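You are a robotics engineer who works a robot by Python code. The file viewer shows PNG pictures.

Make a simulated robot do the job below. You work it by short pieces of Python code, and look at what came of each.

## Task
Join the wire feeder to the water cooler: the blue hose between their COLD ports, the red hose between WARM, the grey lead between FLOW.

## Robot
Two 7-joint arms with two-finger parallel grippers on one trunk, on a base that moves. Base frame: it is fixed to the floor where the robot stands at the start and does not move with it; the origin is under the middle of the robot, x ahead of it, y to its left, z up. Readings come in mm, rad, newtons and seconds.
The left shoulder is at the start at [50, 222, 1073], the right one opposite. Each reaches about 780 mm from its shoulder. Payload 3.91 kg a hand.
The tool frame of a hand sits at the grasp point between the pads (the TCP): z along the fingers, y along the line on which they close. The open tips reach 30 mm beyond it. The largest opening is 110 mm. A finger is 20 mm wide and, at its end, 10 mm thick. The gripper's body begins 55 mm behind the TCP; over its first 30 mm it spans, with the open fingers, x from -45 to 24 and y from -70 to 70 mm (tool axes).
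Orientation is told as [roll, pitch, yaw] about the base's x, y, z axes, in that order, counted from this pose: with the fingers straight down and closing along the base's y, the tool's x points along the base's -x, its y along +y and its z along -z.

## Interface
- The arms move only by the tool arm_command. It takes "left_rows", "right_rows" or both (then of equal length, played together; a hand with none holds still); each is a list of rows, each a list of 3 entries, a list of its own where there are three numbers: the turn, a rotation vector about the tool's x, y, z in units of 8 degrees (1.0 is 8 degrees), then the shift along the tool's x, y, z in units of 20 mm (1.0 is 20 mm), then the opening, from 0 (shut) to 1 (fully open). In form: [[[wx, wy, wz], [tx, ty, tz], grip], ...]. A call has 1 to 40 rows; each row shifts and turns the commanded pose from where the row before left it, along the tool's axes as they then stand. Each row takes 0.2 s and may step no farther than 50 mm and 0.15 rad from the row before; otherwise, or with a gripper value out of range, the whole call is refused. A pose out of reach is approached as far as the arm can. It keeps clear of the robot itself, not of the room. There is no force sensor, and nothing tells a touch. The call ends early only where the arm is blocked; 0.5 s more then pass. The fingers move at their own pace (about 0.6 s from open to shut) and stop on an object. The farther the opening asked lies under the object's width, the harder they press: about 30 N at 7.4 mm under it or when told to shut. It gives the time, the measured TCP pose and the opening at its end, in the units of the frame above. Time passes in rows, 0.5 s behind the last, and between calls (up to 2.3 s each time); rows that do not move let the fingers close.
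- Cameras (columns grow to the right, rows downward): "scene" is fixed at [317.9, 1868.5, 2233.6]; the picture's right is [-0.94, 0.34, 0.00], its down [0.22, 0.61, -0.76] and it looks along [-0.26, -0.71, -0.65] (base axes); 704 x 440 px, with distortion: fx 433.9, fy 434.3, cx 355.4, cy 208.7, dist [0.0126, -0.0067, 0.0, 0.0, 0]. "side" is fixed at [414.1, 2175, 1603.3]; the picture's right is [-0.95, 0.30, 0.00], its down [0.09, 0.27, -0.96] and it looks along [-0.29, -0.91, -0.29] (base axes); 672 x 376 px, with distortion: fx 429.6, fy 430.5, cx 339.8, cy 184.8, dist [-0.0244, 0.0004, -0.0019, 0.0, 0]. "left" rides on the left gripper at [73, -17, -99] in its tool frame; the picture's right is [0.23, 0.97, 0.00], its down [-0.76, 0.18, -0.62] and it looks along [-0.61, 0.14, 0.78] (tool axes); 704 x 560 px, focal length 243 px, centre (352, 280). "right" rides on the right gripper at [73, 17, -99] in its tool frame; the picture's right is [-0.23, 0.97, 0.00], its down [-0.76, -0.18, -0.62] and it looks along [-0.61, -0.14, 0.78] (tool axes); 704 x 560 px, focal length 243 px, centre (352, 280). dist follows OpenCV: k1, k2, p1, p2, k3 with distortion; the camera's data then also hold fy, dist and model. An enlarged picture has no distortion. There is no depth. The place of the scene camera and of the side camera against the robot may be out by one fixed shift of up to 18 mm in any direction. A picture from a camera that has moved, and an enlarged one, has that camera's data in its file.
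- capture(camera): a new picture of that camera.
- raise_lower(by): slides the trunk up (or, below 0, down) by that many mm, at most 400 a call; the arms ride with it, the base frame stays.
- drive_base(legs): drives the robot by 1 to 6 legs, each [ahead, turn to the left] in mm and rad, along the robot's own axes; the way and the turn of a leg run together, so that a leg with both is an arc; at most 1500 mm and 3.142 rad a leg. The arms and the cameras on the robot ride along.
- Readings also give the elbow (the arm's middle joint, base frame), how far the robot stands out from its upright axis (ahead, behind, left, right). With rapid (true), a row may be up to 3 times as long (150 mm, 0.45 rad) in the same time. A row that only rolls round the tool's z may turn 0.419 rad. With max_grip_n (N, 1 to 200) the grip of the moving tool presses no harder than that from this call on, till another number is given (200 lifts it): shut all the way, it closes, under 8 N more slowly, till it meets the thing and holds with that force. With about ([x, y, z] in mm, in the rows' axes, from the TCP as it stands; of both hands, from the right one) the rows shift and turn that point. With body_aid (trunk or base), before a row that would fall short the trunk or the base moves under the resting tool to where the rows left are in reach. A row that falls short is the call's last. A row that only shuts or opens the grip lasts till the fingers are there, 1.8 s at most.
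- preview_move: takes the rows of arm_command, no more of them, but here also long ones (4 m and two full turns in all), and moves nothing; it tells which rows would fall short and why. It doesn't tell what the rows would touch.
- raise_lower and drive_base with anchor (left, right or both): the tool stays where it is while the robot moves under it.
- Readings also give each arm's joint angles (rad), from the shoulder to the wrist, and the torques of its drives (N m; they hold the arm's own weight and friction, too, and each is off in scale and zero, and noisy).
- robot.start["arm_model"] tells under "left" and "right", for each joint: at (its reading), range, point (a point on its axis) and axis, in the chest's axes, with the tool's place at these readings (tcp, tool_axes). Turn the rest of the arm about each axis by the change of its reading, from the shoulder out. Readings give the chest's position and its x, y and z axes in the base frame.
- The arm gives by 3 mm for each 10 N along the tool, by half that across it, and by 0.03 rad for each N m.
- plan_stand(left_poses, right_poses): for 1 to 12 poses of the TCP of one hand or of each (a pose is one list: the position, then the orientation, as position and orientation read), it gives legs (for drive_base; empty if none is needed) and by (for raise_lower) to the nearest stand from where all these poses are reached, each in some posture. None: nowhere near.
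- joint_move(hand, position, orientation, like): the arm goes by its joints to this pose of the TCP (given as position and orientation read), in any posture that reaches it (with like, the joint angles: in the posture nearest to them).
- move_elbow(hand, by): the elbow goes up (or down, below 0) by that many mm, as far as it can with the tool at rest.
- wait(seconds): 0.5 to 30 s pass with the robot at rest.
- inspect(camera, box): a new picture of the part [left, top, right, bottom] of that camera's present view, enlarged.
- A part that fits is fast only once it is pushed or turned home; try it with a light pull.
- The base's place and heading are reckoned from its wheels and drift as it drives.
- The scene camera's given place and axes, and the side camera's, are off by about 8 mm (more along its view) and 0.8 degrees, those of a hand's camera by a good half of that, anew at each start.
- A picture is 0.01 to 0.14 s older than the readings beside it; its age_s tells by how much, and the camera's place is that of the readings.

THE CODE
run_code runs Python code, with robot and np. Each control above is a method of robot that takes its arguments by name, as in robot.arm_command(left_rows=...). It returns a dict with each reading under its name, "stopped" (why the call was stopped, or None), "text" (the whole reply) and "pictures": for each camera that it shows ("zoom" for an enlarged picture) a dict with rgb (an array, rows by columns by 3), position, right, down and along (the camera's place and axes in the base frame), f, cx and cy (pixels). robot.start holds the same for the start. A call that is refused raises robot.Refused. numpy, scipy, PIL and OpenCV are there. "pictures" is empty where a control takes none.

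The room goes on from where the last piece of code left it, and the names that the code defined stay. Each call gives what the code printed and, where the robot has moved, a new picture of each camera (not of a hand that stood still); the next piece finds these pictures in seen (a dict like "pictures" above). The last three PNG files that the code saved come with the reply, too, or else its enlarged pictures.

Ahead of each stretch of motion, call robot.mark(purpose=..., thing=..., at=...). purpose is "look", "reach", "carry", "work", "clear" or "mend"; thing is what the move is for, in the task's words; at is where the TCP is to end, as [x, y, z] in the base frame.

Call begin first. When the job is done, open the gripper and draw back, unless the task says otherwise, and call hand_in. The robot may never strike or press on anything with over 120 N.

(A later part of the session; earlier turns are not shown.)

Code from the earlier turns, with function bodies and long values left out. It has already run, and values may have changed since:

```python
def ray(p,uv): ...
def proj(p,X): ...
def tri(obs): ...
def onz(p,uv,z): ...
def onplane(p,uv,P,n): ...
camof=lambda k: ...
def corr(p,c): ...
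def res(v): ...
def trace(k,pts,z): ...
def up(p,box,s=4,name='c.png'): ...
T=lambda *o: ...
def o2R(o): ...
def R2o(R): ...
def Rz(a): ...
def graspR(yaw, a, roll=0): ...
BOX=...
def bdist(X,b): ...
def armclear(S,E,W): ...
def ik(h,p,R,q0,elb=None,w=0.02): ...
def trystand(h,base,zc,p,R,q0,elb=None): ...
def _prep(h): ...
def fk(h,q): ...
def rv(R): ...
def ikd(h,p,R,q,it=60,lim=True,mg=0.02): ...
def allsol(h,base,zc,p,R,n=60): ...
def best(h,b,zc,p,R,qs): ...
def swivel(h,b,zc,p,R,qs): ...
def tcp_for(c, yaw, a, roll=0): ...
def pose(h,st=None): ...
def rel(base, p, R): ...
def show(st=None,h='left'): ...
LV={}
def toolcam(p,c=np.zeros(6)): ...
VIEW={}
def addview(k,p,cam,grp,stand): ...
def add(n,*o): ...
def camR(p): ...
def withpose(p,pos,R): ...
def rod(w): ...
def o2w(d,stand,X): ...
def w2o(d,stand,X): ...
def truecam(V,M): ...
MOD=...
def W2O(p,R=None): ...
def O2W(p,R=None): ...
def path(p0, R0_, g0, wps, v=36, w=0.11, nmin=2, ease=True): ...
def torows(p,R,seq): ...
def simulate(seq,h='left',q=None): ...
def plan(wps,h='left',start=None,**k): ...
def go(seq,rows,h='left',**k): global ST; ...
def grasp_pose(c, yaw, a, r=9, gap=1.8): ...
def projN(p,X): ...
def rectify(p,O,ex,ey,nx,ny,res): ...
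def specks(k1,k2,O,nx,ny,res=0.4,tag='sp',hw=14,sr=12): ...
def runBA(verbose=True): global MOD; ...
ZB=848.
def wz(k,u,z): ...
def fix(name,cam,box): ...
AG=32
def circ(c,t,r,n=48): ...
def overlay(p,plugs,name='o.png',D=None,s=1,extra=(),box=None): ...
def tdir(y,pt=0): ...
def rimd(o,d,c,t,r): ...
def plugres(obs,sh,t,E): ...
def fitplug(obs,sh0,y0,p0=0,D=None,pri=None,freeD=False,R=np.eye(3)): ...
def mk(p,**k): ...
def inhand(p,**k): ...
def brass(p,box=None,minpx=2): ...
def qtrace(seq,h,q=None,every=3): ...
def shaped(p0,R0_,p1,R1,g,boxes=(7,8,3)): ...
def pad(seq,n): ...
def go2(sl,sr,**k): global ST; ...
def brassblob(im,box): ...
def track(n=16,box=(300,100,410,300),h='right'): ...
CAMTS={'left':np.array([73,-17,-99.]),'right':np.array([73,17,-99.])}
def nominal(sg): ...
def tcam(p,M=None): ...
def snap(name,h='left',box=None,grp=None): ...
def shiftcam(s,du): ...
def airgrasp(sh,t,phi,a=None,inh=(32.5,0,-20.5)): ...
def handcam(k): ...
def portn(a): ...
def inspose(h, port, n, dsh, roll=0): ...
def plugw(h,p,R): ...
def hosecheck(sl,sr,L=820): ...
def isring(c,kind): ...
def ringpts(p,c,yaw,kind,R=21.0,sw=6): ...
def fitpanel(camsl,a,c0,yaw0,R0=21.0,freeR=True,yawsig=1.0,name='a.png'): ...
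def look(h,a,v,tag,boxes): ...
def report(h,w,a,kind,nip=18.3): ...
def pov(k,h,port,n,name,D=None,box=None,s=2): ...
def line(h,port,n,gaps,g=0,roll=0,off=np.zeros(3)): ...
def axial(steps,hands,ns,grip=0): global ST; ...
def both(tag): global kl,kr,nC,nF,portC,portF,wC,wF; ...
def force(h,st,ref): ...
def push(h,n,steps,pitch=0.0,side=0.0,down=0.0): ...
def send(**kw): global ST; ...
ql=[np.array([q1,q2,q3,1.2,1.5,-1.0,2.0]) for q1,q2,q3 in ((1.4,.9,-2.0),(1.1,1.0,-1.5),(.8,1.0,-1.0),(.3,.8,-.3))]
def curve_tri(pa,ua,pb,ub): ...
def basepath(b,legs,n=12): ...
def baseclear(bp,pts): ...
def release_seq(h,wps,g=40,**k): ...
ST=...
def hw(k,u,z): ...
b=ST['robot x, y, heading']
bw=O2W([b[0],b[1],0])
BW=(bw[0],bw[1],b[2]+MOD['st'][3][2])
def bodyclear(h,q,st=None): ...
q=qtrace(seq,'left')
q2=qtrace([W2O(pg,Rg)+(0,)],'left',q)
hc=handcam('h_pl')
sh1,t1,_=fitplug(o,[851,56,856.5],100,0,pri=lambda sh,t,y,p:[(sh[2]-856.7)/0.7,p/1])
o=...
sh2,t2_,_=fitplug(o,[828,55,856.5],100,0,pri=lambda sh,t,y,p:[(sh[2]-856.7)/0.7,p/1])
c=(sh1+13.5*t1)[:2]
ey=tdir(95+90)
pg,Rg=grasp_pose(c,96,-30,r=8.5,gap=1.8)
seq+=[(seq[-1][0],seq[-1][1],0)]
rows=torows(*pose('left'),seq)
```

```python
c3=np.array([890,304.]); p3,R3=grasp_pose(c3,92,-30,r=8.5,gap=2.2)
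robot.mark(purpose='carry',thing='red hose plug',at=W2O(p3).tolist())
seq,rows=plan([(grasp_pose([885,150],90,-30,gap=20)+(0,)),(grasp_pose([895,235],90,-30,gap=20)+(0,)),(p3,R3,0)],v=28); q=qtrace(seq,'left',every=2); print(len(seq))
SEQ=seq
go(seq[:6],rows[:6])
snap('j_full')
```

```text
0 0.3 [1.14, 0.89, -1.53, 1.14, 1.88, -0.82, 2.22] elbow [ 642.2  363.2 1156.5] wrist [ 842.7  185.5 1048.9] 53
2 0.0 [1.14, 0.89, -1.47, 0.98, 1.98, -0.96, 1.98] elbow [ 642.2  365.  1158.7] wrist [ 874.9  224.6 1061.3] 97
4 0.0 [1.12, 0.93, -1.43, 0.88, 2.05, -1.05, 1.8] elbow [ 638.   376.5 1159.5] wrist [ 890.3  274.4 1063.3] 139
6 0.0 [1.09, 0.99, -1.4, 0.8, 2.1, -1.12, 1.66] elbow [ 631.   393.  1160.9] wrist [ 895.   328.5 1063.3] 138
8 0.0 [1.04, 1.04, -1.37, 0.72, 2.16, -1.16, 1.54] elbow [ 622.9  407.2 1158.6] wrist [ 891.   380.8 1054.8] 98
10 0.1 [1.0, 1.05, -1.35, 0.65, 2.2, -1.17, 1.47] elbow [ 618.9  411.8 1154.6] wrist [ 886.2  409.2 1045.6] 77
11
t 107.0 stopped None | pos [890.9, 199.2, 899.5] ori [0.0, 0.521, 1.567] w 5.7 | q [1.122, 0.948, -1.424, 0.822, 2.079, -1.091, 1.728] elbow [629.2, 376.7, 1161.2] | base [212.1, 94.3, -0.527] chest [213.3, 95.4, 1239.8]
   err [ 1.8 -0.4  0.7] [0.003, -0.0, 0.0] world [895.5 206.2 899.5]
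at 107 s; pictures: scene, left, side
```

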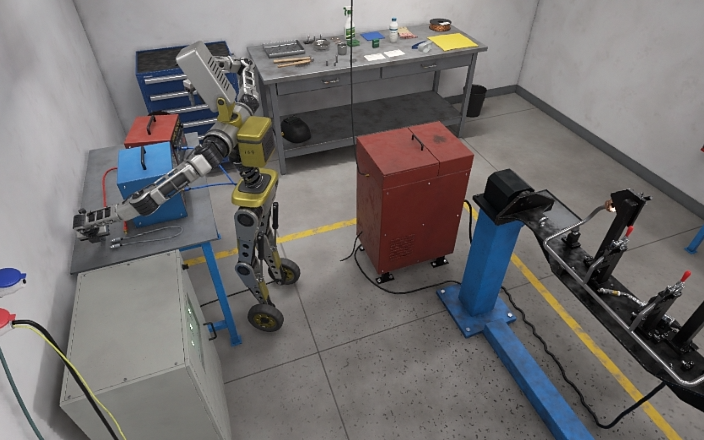

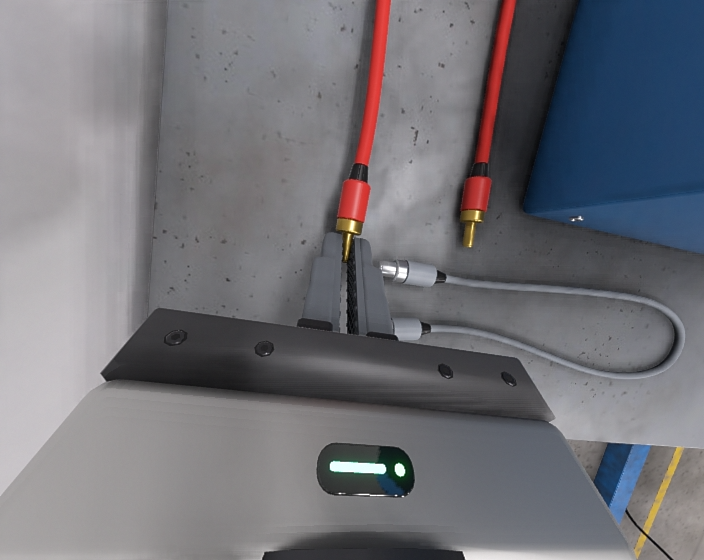

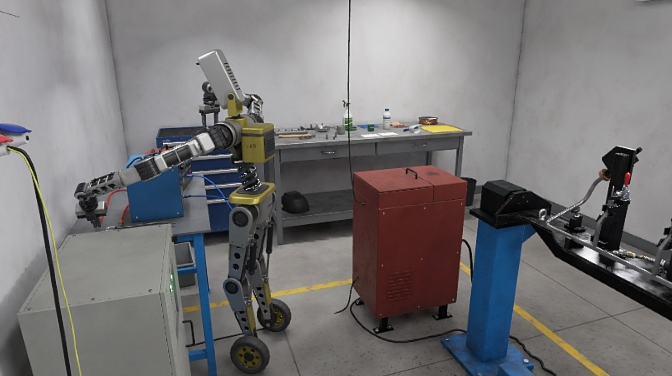

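```python
snap('j_pl',box=[410,140,570,268])
hc=handcam('j_pl')
for nm,u in (('tip',(469,247)),('sh',(474,221)),('col',(478,193)),('boot',(483,163)),('hose',(497,70)),('hose',(510,0)),('corner',(523,211)),('cable',(470,283)),('cable',(520,290))): print(nm,hw('j_full',u,856.5 if nm in('tip','sh','col','boot') else 850))
s1=fix('sc_red2','scene',[60,150,210,270])
```

```text
tip [803.3 172.2 856.5]
sh [804.8 153.3 856.5]
col [807.3 133.8 856.5]
boot [809.4 113.5 856.5]
hose [812.8  50.3 850. ]
hose [816.2   8.4 850. ]
corner [762.8 136.3 850. ]
cable [790.4 198.6 850. ]
cable [745.3 196.6 850. ]
at 107 s; pictures: 273_zoom.png, 274_zoom.png
```

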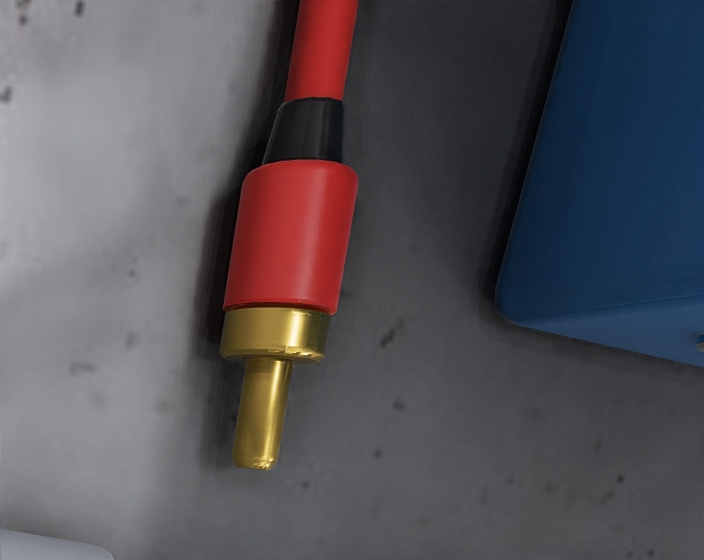

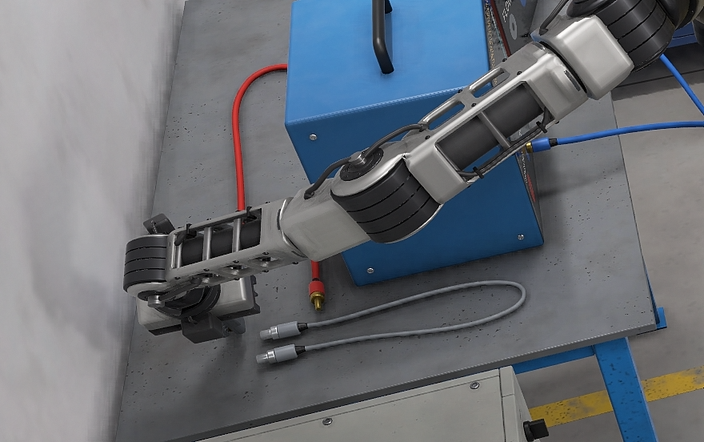

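```python
o=mk(hc,s_col=[(240,200),(225,290),(355,205),(338,300)],s_ring=[(222,330),(328,335)],f_ring=[(232,358),(312,363)],s_nip=[(242,380),(234,445),(289,380),(280,448)],f_nip=[(255,470)],r_boot=[(288,100),(342,101)])
sh2,t2_,_=fitplug(o,[805,153,856.5],96,0,pri=lambda sh,t,y,p:[(sh[2]-856.6)/0.4,p/1])
c=(sh2-17*t2_)[:2]
for a in (-30,-35,-38):
    pg,Rg=grasp_pose(c,92,a,r=8.5,gap=1.8); q=qtrace([W2O(pg,Rg)+(0,)],'left'); print(a,pg,bodyclear('left',q))
    p3,R3=grasp_pose([892,264],90,a,r=8.5,gap=2.2); qtrace([W2O(p3,R3)+(0,)],'left')
```

```text
shoulder [806.9 154.3 856.8] tip [804.9 172.5 856.7] yaw,pitch [96.3 -0.5] res [-0.1  0.   0.1 -0.   0.  -0.1 -0.2  0.1  0.2 -0.2 -0.1  0.2  0.2  0.1 -0. ] 
0 0.0 [1.07, 1.11, -1.53, 1.39, 1.89, -0.78, 2.17] elbow [ 616.5  423.3 1168.5] wrist [ 805.1  242.8 1045.2] 79
-30 [808.4 147.9 880.6] 9
0 0.0 [1.04, 1.0, -1.38, 0.7, 2.17, -1.15, 1.53] elbow [ 625.9  398.9 1153.5] wrist [ 892.   369.3 1045.5] 97
0 0.0 [1.01, 1.12, -1.47, 1.38, 2.01, -0.74, 2.03] elbow [ 610.6  429.7 1163. ] wrist [ 804.5  258.  1035.5] 93
-35 [808.3 149.1 879.9] 9
0 0.0 [1.0, 0.98, -1.33, 0.62, 2.25, -1.19, 1.43] elbow [ 625.2  394.9 1145.7] wrist [ 892.   384.6 1035.9] 80
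0 0.0 [0.96, 1.13, -1.43, 1.36, 2.09, -0.73, 1.94] elbow [ 607.2  432.9 1159.2] wrist [ 804.2  266.8 1029.1] 102
-38 [808.3 149.9 879.4] 9
0 0.1 [0.98, 0.96, -1.3, 0.55, 2.31, -1.22, 1.36] elbow [ 625.5  390.3 1140.5] wrist [ 892.   393.4 1029.5] 70
at 107 s; pictures: none, as the robot has not moved
```

```python
def bodyclear(h,q,st=None):
    st=st or ST; b=st['robot x, y, heading']; B=Rz(b[2]); c=np.array(st['chest position']); P_,R_,pts,ax=fk(h,np.array(q)); cy=CAMTS[h][1]
    W_=[pts[5]+s*40*ax[5]+circ(np.zeros(3),ax[5],37,16) for s in (-1,1)]
    Hd=np.array([[x,y,z] for x in (-22,24) for y in np.linspace(-56,56,15) for z in (-55,-80,-105)]+[[-53,y,z] for y in (-30,30) for z in (-71,-112)]+[[x,y,z] for x in (60,92) for y in (cy-25,cy+25) for z in (-88,-115)],float)
    X=np.vstack(W_+[P_+Hd@R_.T,circ(P_-130*R_[:,2],R_[:,2],46,16)])@B.T+c; X=np.array([O2W(x) for x in X])
    return round(min(bdist(X,k).min() for k in BOX if k!='bench'))
pg,Rg=grasp_pose(c,91,-36,r=8.5,gap=1.8); q=qtrace([W2O(pg,Rg)+(0,)],'left'); print(pg,bodyclear('left',q))
pd,Rd_=grasp_pose([903,197],90,-30,r=8.5,gap=2.2)
robot.mark(purpose='carry',thing='red hose plug',at=W2O(pd).tolist())
seq,rows=plan([(pd,Rd_,0)],v=12); go(seq,rows)
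robot.mark(purpose='reach',thing='other red hose plug',at=W2O(pg).tolist())
p,R=pose('left')
seq=[(p,R,22)]+path(p,R,22,[W2O(pd+[0,6,32],Rd_)+(26,),W2O(pg-40*Rg[:,2]+[25,8,5],Rg)+(30,),W2O(pg-30*Rg[:,2],Rg)+(30,)],v=26); rows=torows(p,R,seq)
go(seq,rows)
snap('k_full'); snap('k_pl',box=[290,150,420,254])
```

```text
0 0.0 [0.99, 1.12, -1.45, 1.36, 2.04, -0.75, 1.98] elbow [ 610.   429.6 1161.1] wrist [ 806.6  261.  1033.4] 97
[808.5 149.4 879.7] 25
t 108.0 stopped None | pos [896.7, 200.3, 881.1] ori [0.002, 0.526, 1.566] w 5.7 | q [1.094, 0.869, -1.4, 0.667, 2.101, -1.114, 1.639] elbow [636.1, 356.6, 1148.3] | base [212.0, 94.3, -0.527] chest [213.1, 95.4, 1239.9]
   err [-1.7 -0.   0.1] [-0.002, 0.002, -0.002] world [901.3 207.3 881.1]
t 110.7 stopped None | pos [805.3, 161.9, 904.4] ori [0.0, 0.625, 1.586] w 29.4 | q [1.026, 1.183, -1.449, 1.405, 2.051, -0.796, 1.984] elbow [603.0, 439.5, 1175.6] | base [212.1, 94.3, -0.527] chest [213.3, 95.4, 1240.4]
   err [1.8 1.5 0.4] [0.003, 0.0, 0.002] world [810.  168.5 904.4]
at 111 s; pictures: scene, left, side, 278_zoom.png
```

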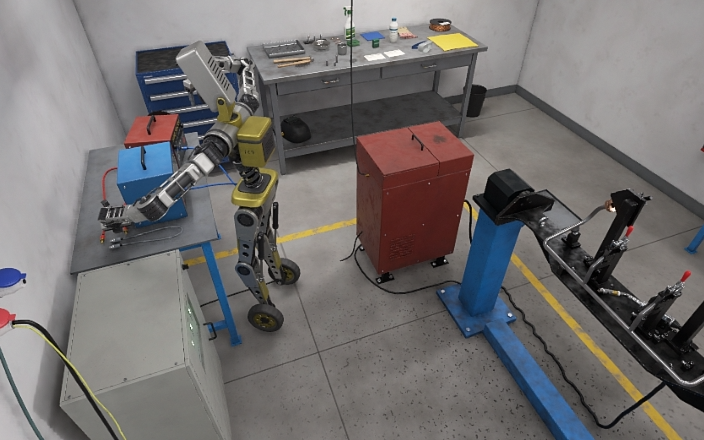

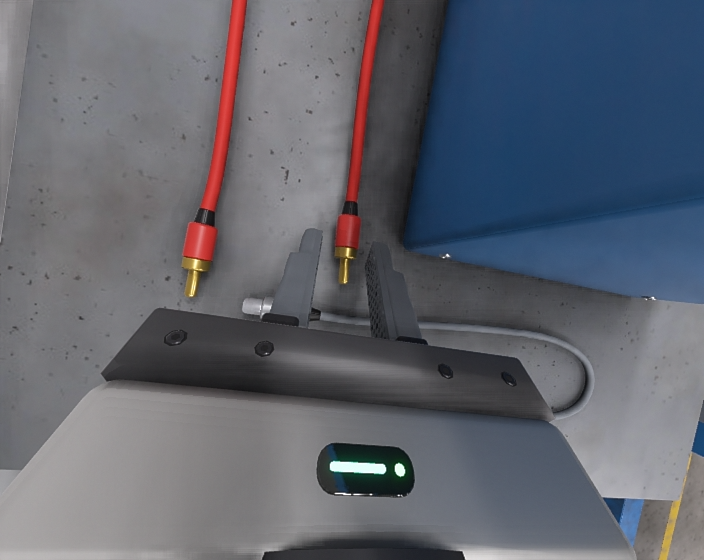

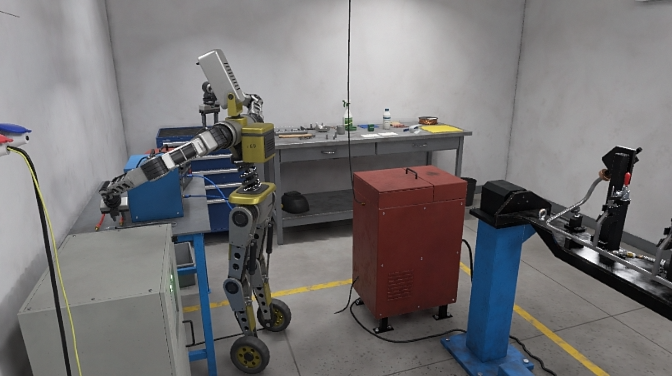

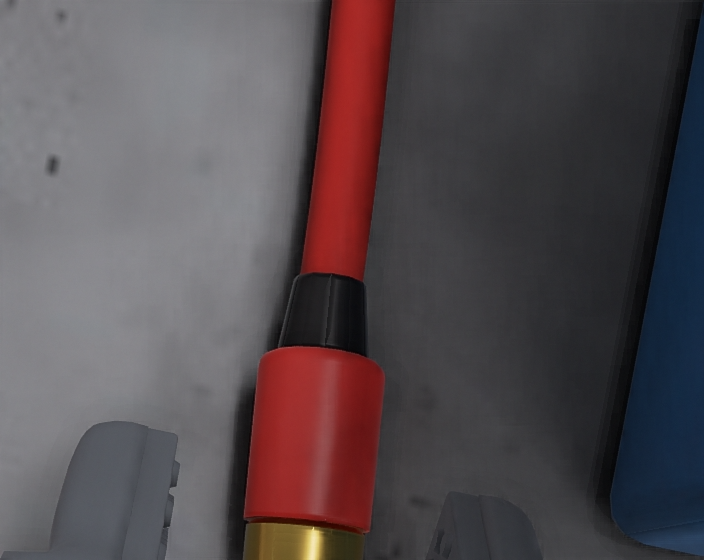

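```python
c1=hw('k_pl',(314,440),856.6); print(c1,hw('k_full',(344.5,283),856.6),hw('k_full',(191,295),856.6),hw('k_full',(200,241),856.6))
pg,Rg=grasp_pose(c1[:2]+[0,1],92,-36,r=8.5,gap=1.8); print(pg)
robot.mark(purpose='reach',thing='other red hose plug',at=W2O(pg).tolist())
seq,rows=plan([(pg,Rg,28)],v=14); seq+=[(seq[-1][0],seq[-1][1],0)]; rows=torows(*pose('left'),seq)
go(seq,rows)
if 14<ST['left_width']<18:
    p3,R3=grasp_pose([890,266],90,-36,r=8.5,gap=20)
    robot.mark(purpose='carry',thing='red hose plug',at=W2O(p3).tolist())
    seq,rows=plan([(grasp_pose([825,155],90,-36,gap=22)+(0,)),(grasp_pose([868,205],86,-36,gap=28)+(0,)),(p3,R3,0)],v=26); go(seq,rows)
    snap('m_full')
```

```text
[808.4 136.1 856.6] [803.4 172.8 856.6] [902.9 200.3 856.6] [903.4 163.8 856.6]
[807.9 149.2 879.7]
t 112.5 stopped None | pos [800.9, 142.2, 880.6] ori [-0.004, 0.626, 1.601] w 15.3 | q [0.995, 1.119, -1.461, 1.372, 2.023, -0.733, 2.014] elbow [603.7, 427.0, 1161.5] | base [212.1, 94.3, -0.527] chest [213.0, 95.5, 1240.4]
   err [-2.3 -0.3  0.9] [0.002, -0.003, 0.002] world [805.7 148.8 880.6]
t 114.8 stopped None | pos [886.8, 264.9, 895.6] ori [0.005, 0.629, 1.569] w 15.3 | q [0.995, 1.002, -1.271, 0.665, 2.213, -1.21, 1.466] elbow [615.7, 398.0, 1149.3] | base [212.1, 94.3, -0.527] chest [213.3, 95.5, 1240.4]
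   err [ 1.1 -0.3 -2.3] [-0.001, 0.004, -0.001] world [891.1 271.9 895.6]
at 115 s; pictures: scene, left, side
```

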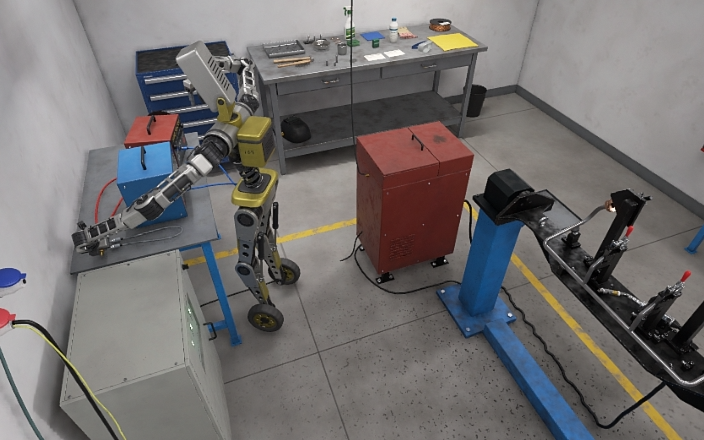

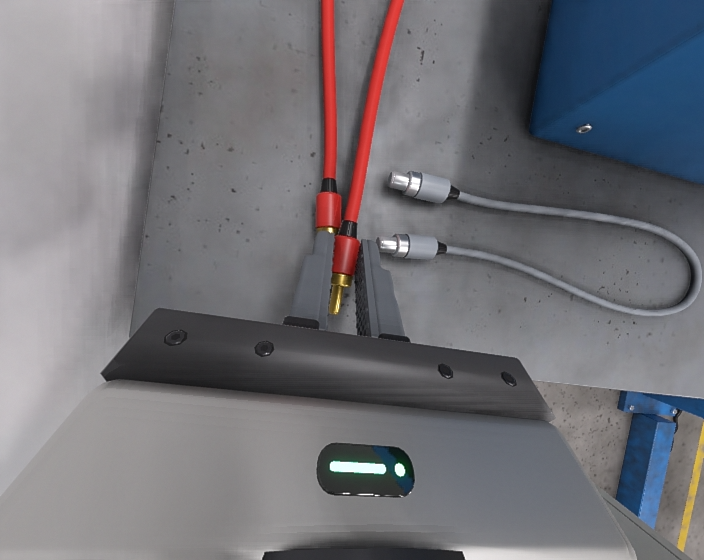

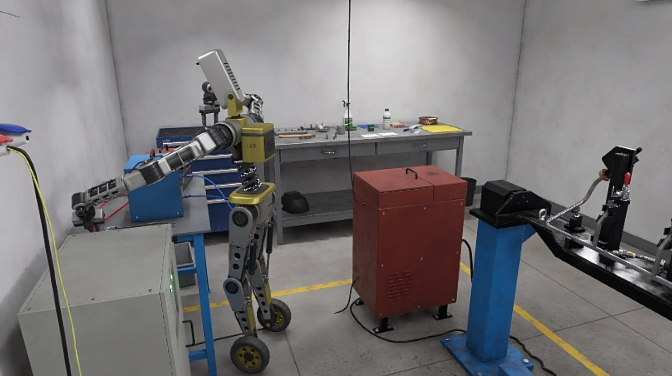

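```python
snap('m_pl',box=[280,160,440,288])
for nm,u,z in (('p1 col',(329,209),856.6),('p1 boot',(330,179),856.6),('p1 ring',(327,230),856.6),('p1 hose',(329,80),853),('held hose',(378,80),858),('held hose',(396,0),854),('g1 tip',(390,180),856),('g2 tip',(380,244),856),('edge',(135,320),848),('edge',(560,383),848)): print(nm,hw('m_full',u,z))
```

```text
p1 col [904.9 228.4 856.6]
p1 boot [907.7 208.9 856.6]
p1 ring [903.8 242.4 856.6]
p1 hose [919.7 144.3 853. ]
held hose [888.  138.5 858. ]
held hose [885.1  81.  854. ]
g1 tip [867.  199.6 856. ]
g2 tip [865.7 244.4 856. ]
edge [1014.5  322.9  848. ]
edge [683.4 329.6 848. ]
at 115 s; pictures: 284_zoom.png
```

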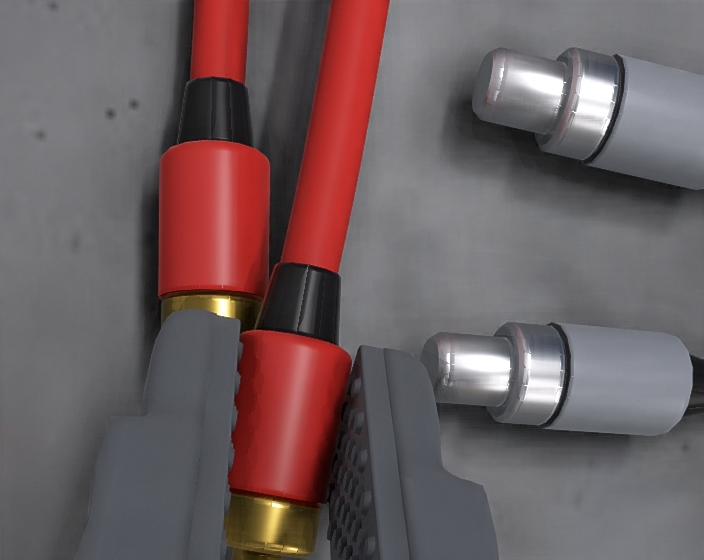

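```python
gp=lambda c,gap,a=-36,yaw=90: (grasp_pose(c,yaw,a,r=8.5,gap=1.8)[0]+[0,0,gap-1.8],graspR(yaw,a))
c3=np.array([896,272.]); p3,R3=gp(c3,2.4)
robot.mark(purpose='carry',thing='red hose plug',at=W2O(p3).tolist())
seq,rows=plan([gp([877,274],12)+(0,),gp([877,274],3.0)+(0,),(p3,R3,0)],v=9); print(len(seq)); go(seq,rows)
snap('n_full'); 
```

```text
8
t 116.6 stopped None | pos [891.8, 276.5, 880.1] ori [0.006, 0.631, 1.568] w 15.3 | q [1.021, 0.927, -1.333, 0.478, 2.283, -1.257, 1.356] elbow [625.8, 375.8, 1141.8] | base [212.1, 94.3, -0.527] chest [212.5, 97.2, 1238.0]
   err [ 0.  -0.6 -0.2] [-0.003, 0.005, -0.002] world [896.1 283.5 880.1]
at 117 s; pictures: scene, left, side
```

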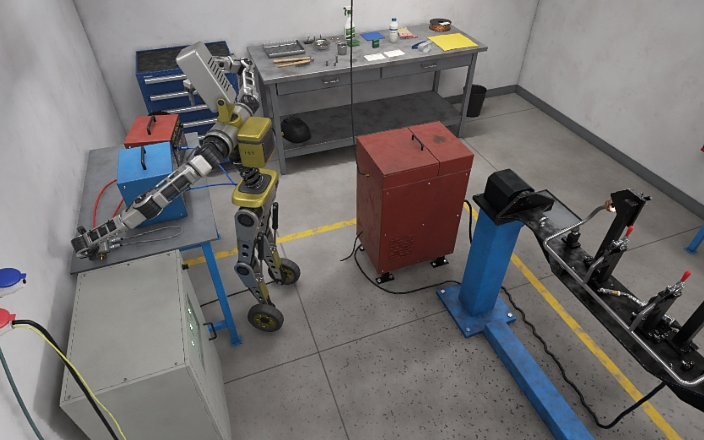

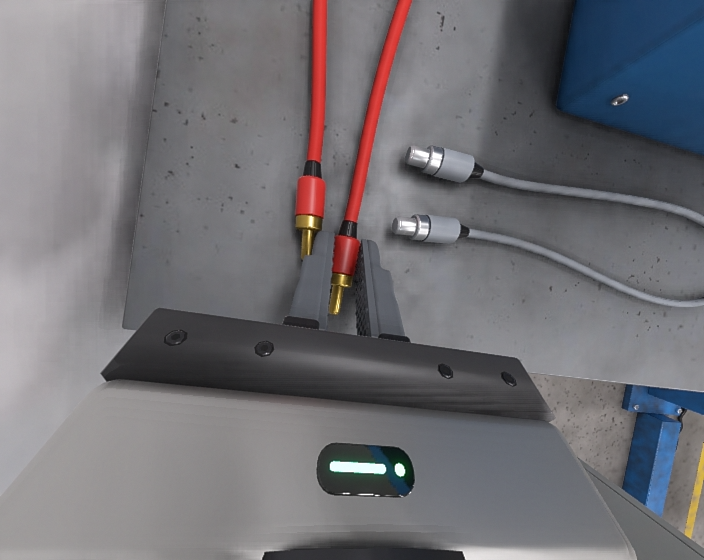

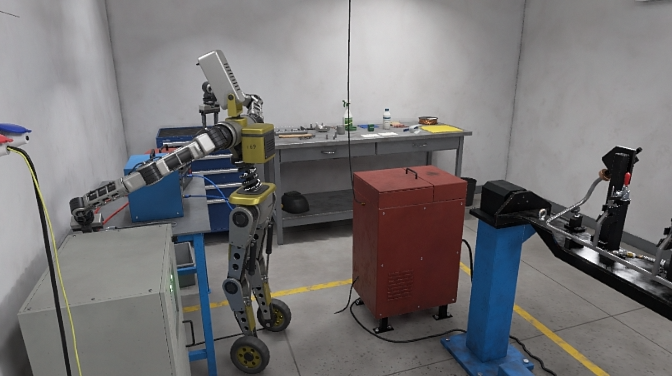

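```python
shw=hw('n_full',(341.5,285),856.6); print('shoulder about',shw)
pe,Re=grasp_pose([896,268.5],90,AG,r=8.5,gap=1.6)
robot.mark(purpose='reach',thing='red hose plug',at=W2O(pe).tolist())
p,R=pose('left'); first=W2O(p3,R3)
mids=[]
for a in (-18,0,18):
    f=(a+36)/68; pm=p3*(1-f)+pe*f; pm[2]=ZB+2.4+30*np.cos(np.radians(a))+9.6*abs(np.sin(np.radians(a)))+(1.2 if a==0 else 0); mids.append(W2O(pm,graspR(90,a))+(24,))
seq=[first+(24,)]+path(*first,24,mids+[W2O(pe,Re)+(24,)],w=0.125)
rows=torows(p,R,seq); q=qtrace(seq,'left'); print(bodyclear('left',q))
go(seq,rows)
snap('o_full'); snap('o_pl',box=[285,200,405,296])
```

```text
shoulder about [894.3 288.  856.6]
0 0.1 [1.01, 0.95, -1.33, 0.51, 2.28, -1.24, 1.37] elbow [ 628.3  387.  1141.7] wrist [ 896.   395.7 1034.1] 73
3 0.0 [1.12, 1.0, -1.49, 0.74, 2.04, -1.13, 1.65] elbow [ 631.   395.9 1162.8] wrist [ 896.   349.7 1058. ] 119
6 0.0 [1.27, 0.93, -1.69, 0.85, 1.71, -1.17, 1.99] elbow [ 645.2  372.3 1178.3] wrist [ 896.   277.3 1071.5] 141
9 0.0 [1.33, 0.75, -1.84, 0.78, 1.49, -1.32, 2.2] elbow [ 659.3  321.7 1178.8] wrist [ 896.   204.1 1062.6] 82
12 0.0 [1.31, 0.57, -1.94, 0.6, 1.39, -1.43, 2.24] elbow [ 660.9  270.  1164.5] wrist [ 896.   156.7 1041.2] 37
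78
t 120.0 stopped None | pos [891.5, 251.4, 881.3] ori [-0.011, -0.556, 1.572] w 24.6 | q [1.307, 0.576, -1.916, 0.611, 1.372, -1.428, 2.25] elbow [655.8, 263.8, 1165.8] | base [212.1, 94.3, -0.527] chest [212.4, 96.7, 1238.4]
   err [-0.1  1.   1.2] [-0.003, -0.009, -0.001] world [895.9 258.4 881.3]
at 120 s; pictures: scene, left, side, 290_zoom.png
```

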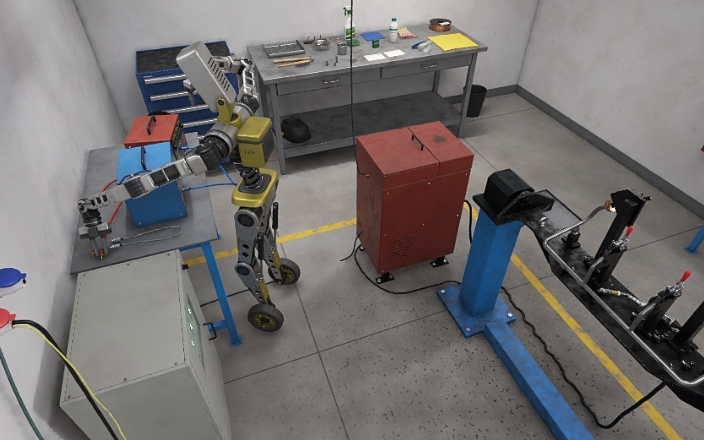

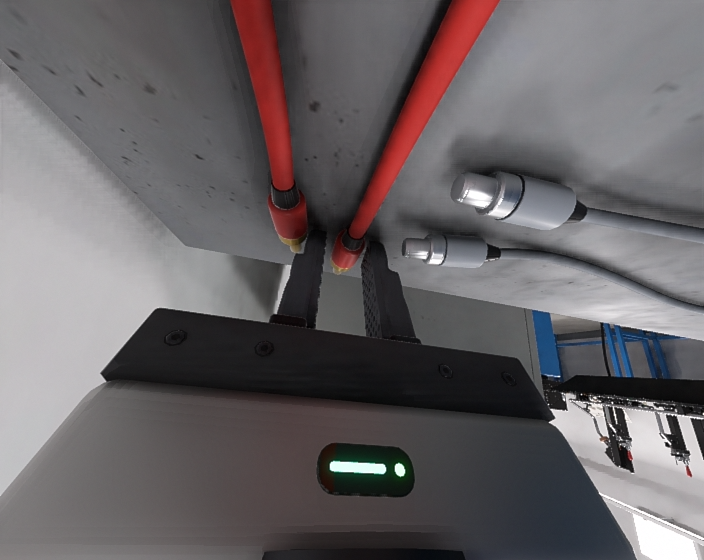

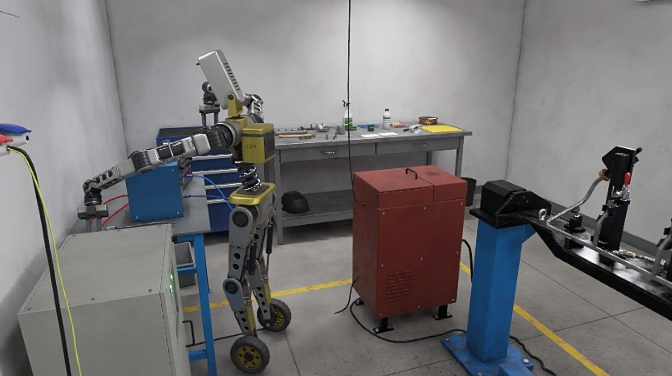

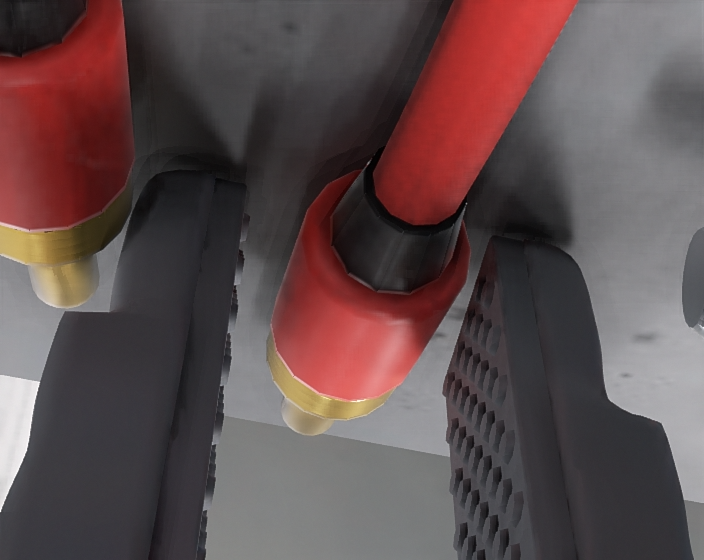

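```python
hc=handcam('o_pl')
o=mk(hc,s_col=[(293,250),(278,305),(445,315),(410,370)],f_col=[(335,401),(290,372),(375,397)],f_ring=[(335,421),(290,403),(375,411),(267,360)],f_nip=[(308,435),(286,423),(330,427)],r_boot=[(418,227),(372,200),(458,213),(368,165)],f_boot=[(390,292),(338,258),(440,275)])
sh2,t2_,_=fitplug(o,[896,289,857],90,0,pri=lambda sh,t,y,p:[(sh[2]-856.7)/1.5,p/1.5])
c=(sh2-21*t2_)[:2]; yw=np.degrees(np.arctan2(t2_[1],t2_[0]))
pe,Re=grasp_pose(c,(yw+90)/2 if abs(yw-90)<5 else yw,AG,r=8.5,gap=1.0); print(pe-O2W(pose('left')[0]),yw)
```

```text
shoulder [895.3 288.8 857.3] tip [895.6 307.1 857.4] yaw,pitch [89.1  0.5] res [ 0.  -0.4 -0.  -0.1  0.2 -0.  -0.1  0.2  0.2  0.1  0.  -0.2 -0.1 -0.1 -0.2 -0.   0.1  0.   0.1 -0.  -0.2] 
[-1.  -2.  -1.8] 89.05452085498071
at 120 s; pictures: none, as the robot has not moved
```

```python
robot.mark(purpose='reach',thing='red hose plug',at=W2O(pe).tolist())
seq=[W2O(pe,Re)+(24,),W2O(pe,Re)+(0,)]; go(seq,torows(*pose('left'),seq))
snap('p_pl',box=[290,200,400,288])
seq,rows=plan([(np.array([897,258,950.]),graspR(86,35),0),(np.array([925,270,1230.]),graspR(52,60),0),(np.array([915,330,1430.]),graspR(35,82),0)],v=32); qtrace(seq,'left')
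print(robot.preview_move(left_rows=rows)['text'])
```

```text
t 120.7 stopped None | pos [892.9, 250.0, 880.3] ori [0.004, -0.566, 1.56] w 15.5 | q [1.3, 0.553, -1.915, 0.574, 1.374, -1.435, 2.224] elbow [655.8, 260.0, 1162.6] | base [212.1, 94.3, -0.527] chest [212.1, 96.8, 1238.4]
   err [2.4 0.6 0.8] [0.008, 0.003, 0.004] world [897.3 257.  880.3]
0 0.0 [1.33, 0.59, -1.92, 0.63, 1.36, -1.46, 2.24] elbow [ 661.7  273.  1170.1] wrist [ 896.1  154.1 1050.7] 37
3 0.0 [1.54, 0.73, -1.98, 0.97, 1.28, -1.61, 2.27] elbow [ 666.3  310.5 1223.7] wrist [ 881.9  144.6 1126.9] 56
6 0.0 [1.75, 0.79, -2.04, 1.18, 1.14, -1.72, 2.15] elbow [ 661.4  330.7 1269.7] wrist [ 861.2  133.8 1201.3] 93
9 0.0 [1.95, 0.82, -2.09, 1.29, 1.01, -1.77, 1.94] elbow [ 650.8  345.8 1308.5] wrist [ 842.8  133.2 1272.4] 146
12 0.0 [2.14, 0.87, -2.13, 1.4, 0.87, -1.78, 1.72] elbow [ 633.9  366.2 1341.1] wrist [ 817.2  143.2 1339.2] 196
15 0.0 [2.34, 0.94, -2.16, 1.49, 0.72, -1.73, 1.53] elbow [ 610.8  396.6 1361.8] wrist [ 789.2  172.6 1398.4] 201
18 0.0 [2.52, 1.03, -2.18, 1.54, 0.59, -1.61, 1.32] elbow [ 587.   428.7 1368.1] wrist [ 764.1  215.9 1450. ] 202
19 0.2 [2.54, 1.04, -2.18, 1.54, 0.58, -1.59, 1.29] elbow [ 584.1  432.6 1368.2] wrist [ 760.8  222.  1456.3] 202
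every row is in reach
at 121 s; pictures: scene, left, side, 293_zoom.png
```

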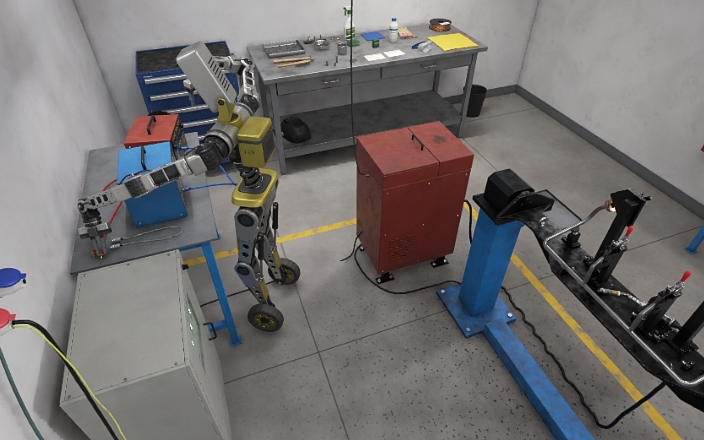

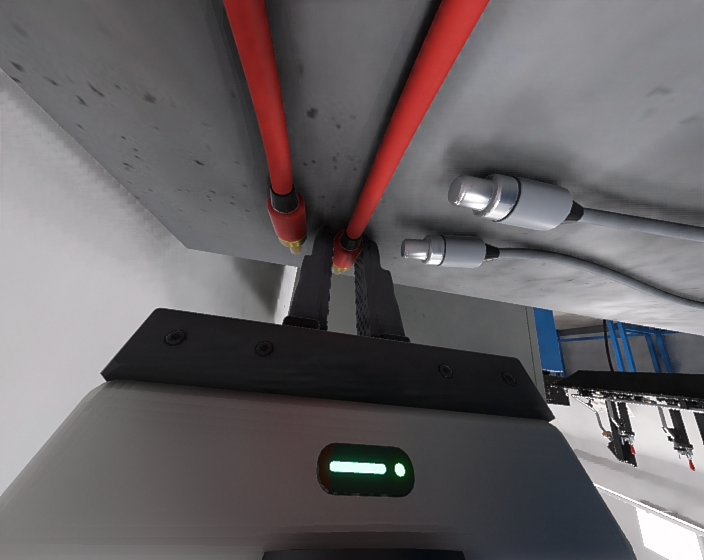

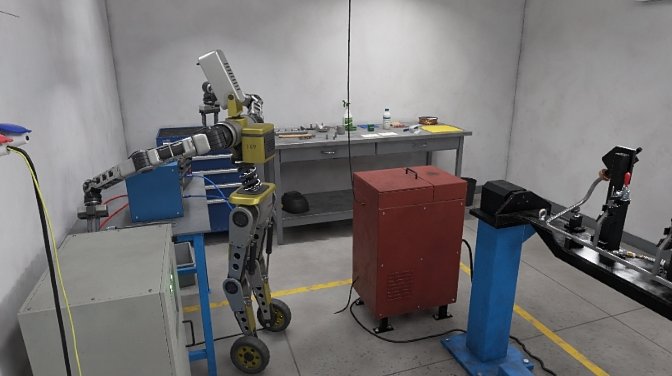

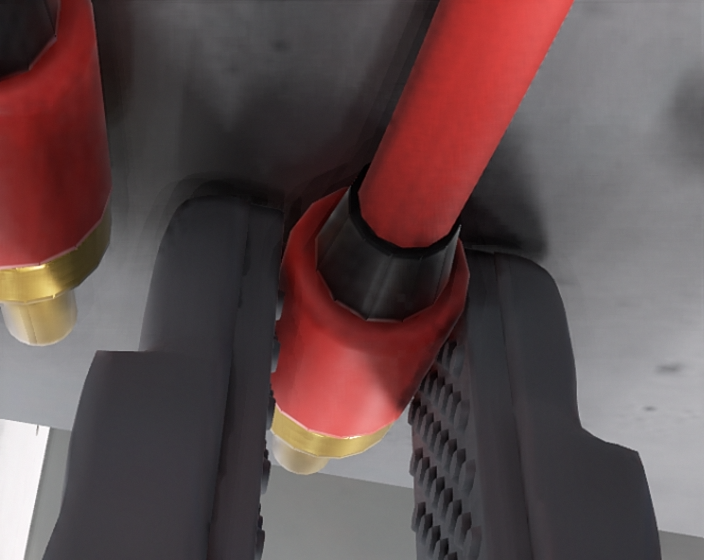

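```python
tcg,o,Rg=inhand(LV['p_pl'],s_col=[(440,345),(415,390)],f_col=[(335,437),(295,422),(378,430)],f_ring=[(325,459),(285,444),(370,448)],f_nip=[(303,474),(280,465),(322,467)],r_boot=[(412,248),(360,220),(452,238),(357,180)],f_boot=[(385,321),(322,280),(435,305)])
shL,tL,_=fitplug(o,[32,0,-23],0,0,pri=lambda sh,t,y,p:[(sh[1]-21*t[1])/0.5])
robot.mark(purpose='carry',thing='red hose',at=seq[-1][0].tolist())
go(seq,rows)
s1=fix('sc_q','scene',[10,70,270,300]); s2=fix('sd_q','side',[10,40,290,270])
```

```text
shoulder [ 29.7  -0.1 -23.5] tip [ 48.   -0.2 -23.5] yaw,pitch [-0.4  0. ] res [-0.3 -0.2  0.  -0.1 -0.   0.2  0.1  0.1 -0.1 -0.2  0.  -0.3 -0.   0.2 -0.1  0.1  0.  -0. ] 
t 125.8 stopped None | pos [910.3, 323.5, 1426.8] ori [-0.005, -1.432, 0.612] w 15.5 | q [2.499, 1.058, -2.119, 1.553, 0.553, -1.607, 1.279] elbow [584.7, 430.5, 1364.3] | base [212.1, 94.3, -0.527] chest [213.9, 96.4, 1240.3]
   err [-0.6  0.6 -3.2] [-0.0, -0.001, 0.0] world [ 914.4  330.6 1426.8]
at 126 s; pictures: scene, left, side, 297_zoom.png, 298_zoom.png
```

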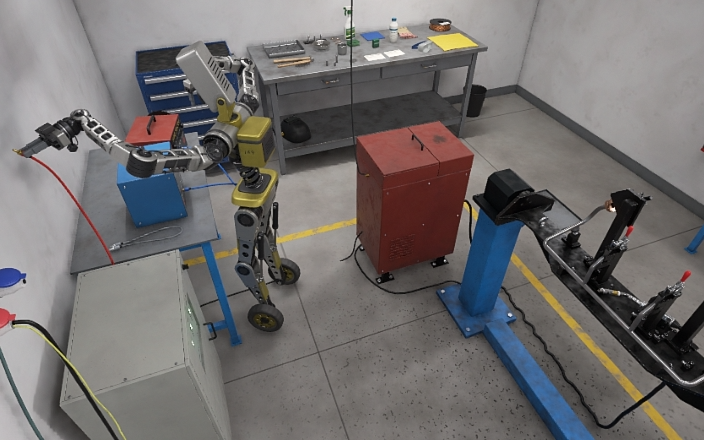

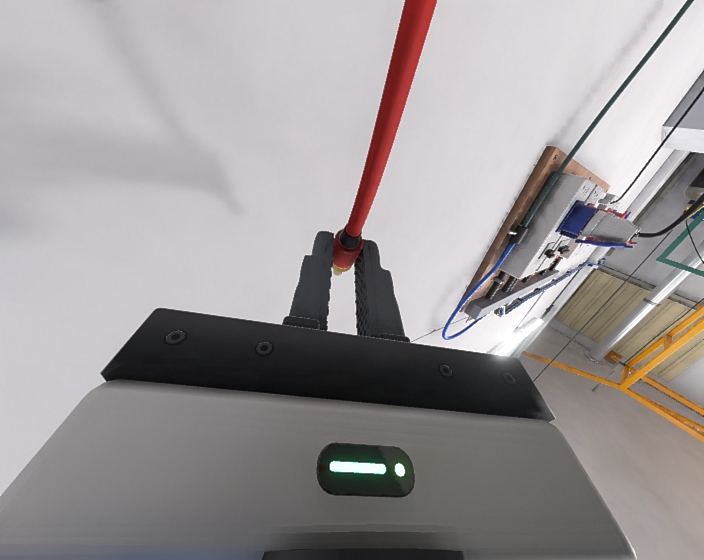

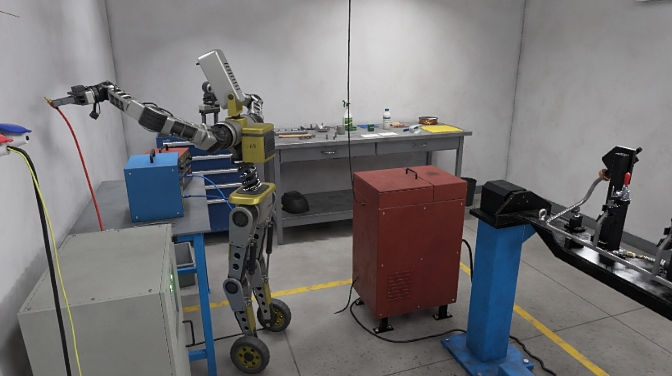

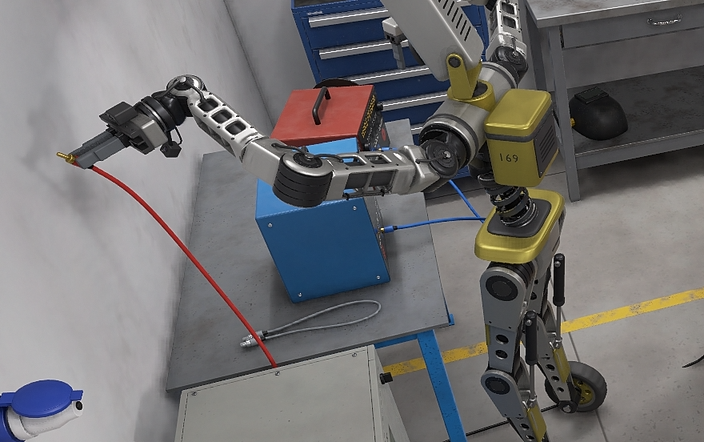

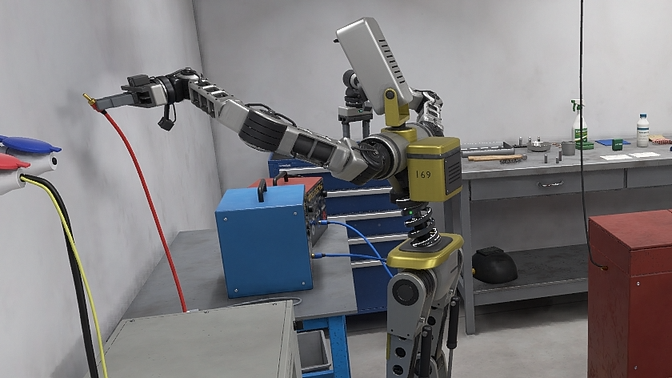

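```python
s1=fix('sc_q2','scene',[80,205,200,280]); s2=fix('sd_q2','side',[60,190,240,376])
```

```text
at 129 s; pictures: 300_zoom.png, 301_zoom.png
```

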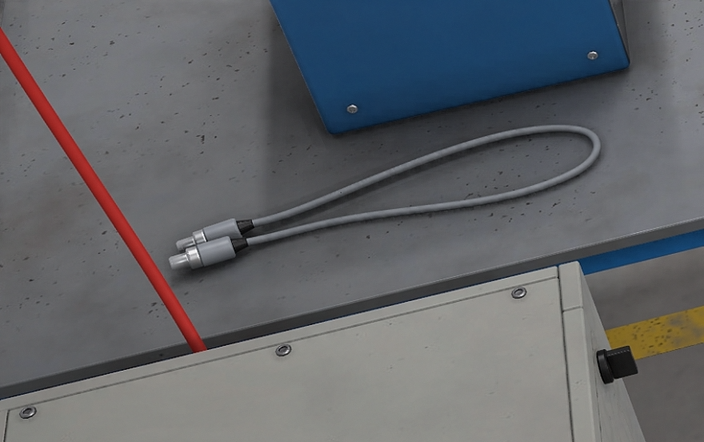

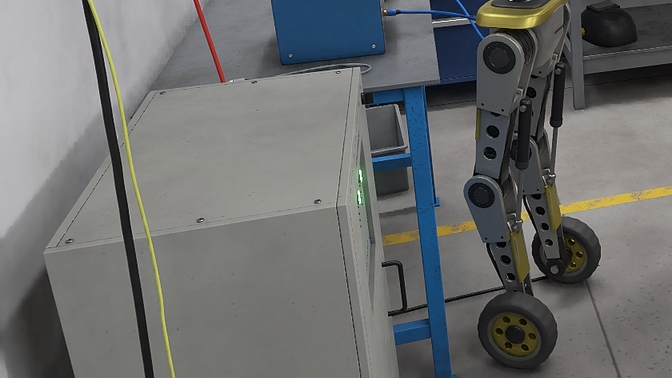

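```python
pw=np.array([540,420,1865.])
robot.mark(purpose='carry',thing='red hose',at=W2O(pw).tolist())
seq,rows=plan([(np.array([880,385,1620.]),graspR(25,99),0),(np.array([740,405,1800.]),graspR(14,112),0),(pw,graspR(8,120),0)],v=30); qtrace(seq,'left')
go(seq,rows)
s1=fix('sc_r2','scene',[30,0,360,380]); s2=fix('sd_r2','side',[30,0,330,376])
```

```text
0 0.2 [2.52, 1.07, -2.12, 1.55, 0.54, -1.59, 1.25] elbow [ 586.4  437.1 1362.7] wrist [ 758.8  227.3 1460.6] 201
3 0.0 [2.64, 1.08, -2.08, 1.47, 0.51, -1.45, 1.07] elbow [ 572.5  446.2 1372.8] wrist [ 742.4  263.2 1517.7] 201
6 0.0 [2.75, 1.05, -2.04, 1.36, 0.51, -1.29, 0.9] elbow [ 559.4  449.3 1386.9] wrist [ 717.8  297.1 1574.1] 201
9 0.0 [2.83, 0.98, -1.98, 1.21, 0.58, -1.17, 0.73] elbow [ 545.7  442.3 1410.3] wrist [ 684.4  321.9 1632.9] 201
12 0.0 [2.93, 0.88, -1.91, 1.07, 0.7, -1.1, 0.55] elbow [ 523.8  432.5 1438.5] wrist [ 628.7  342.9 1692.1] 201
15 0.0 [2.95, 0.82, -1.66, 0.98, 0.71, -1.12, 0.34] elbow [ 513.2  423.5 1453. ] wrist [ 565.4  363.3 1730.5] 201
18 0.0 [2.95, 0.74, -1.36, 0.94, 0.63, -1.23, 0.16] elbow [ 501.9  410.1 1468.9] wrist [ 494.2  378.  1755.7] 201
21 0.0 [2.95, 0.61, -0.97, 0.9, 0.44, -1.39, -0.03] elbow [ 484.7  386.  1490.6] wrist [ 410.3  392.1 1769.5] 201
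23 0.0 [2.95, 0.55, -0.8, 0.9, 0.33, -1.45, -0.11] elbow [ 476.1  372.9 1500. ] wrist [ 377.   397.1 1770. ] 201
t 134.2 stopped None | pos [536.4, 417.8, 1864.2] ori [-3.139, -1.049, -3.009] w 15.4 | q [2.929, 0.517, -0.714, 0.869, 0.262, -1.449, -0.15] elbow [471.7, 362.5, 1502.6] | base [212.1, 94.3, -0.527] chest [213.2, 96.4, 1238.8]
   err [ 0.1  3.3 -0.8] [-0.002, 0.002, -0.001] world [ 540.1  423.3 1864.2]
at 134 s; pictures: scene, left, side, 303_zoom.png, 304_zoom.png
```

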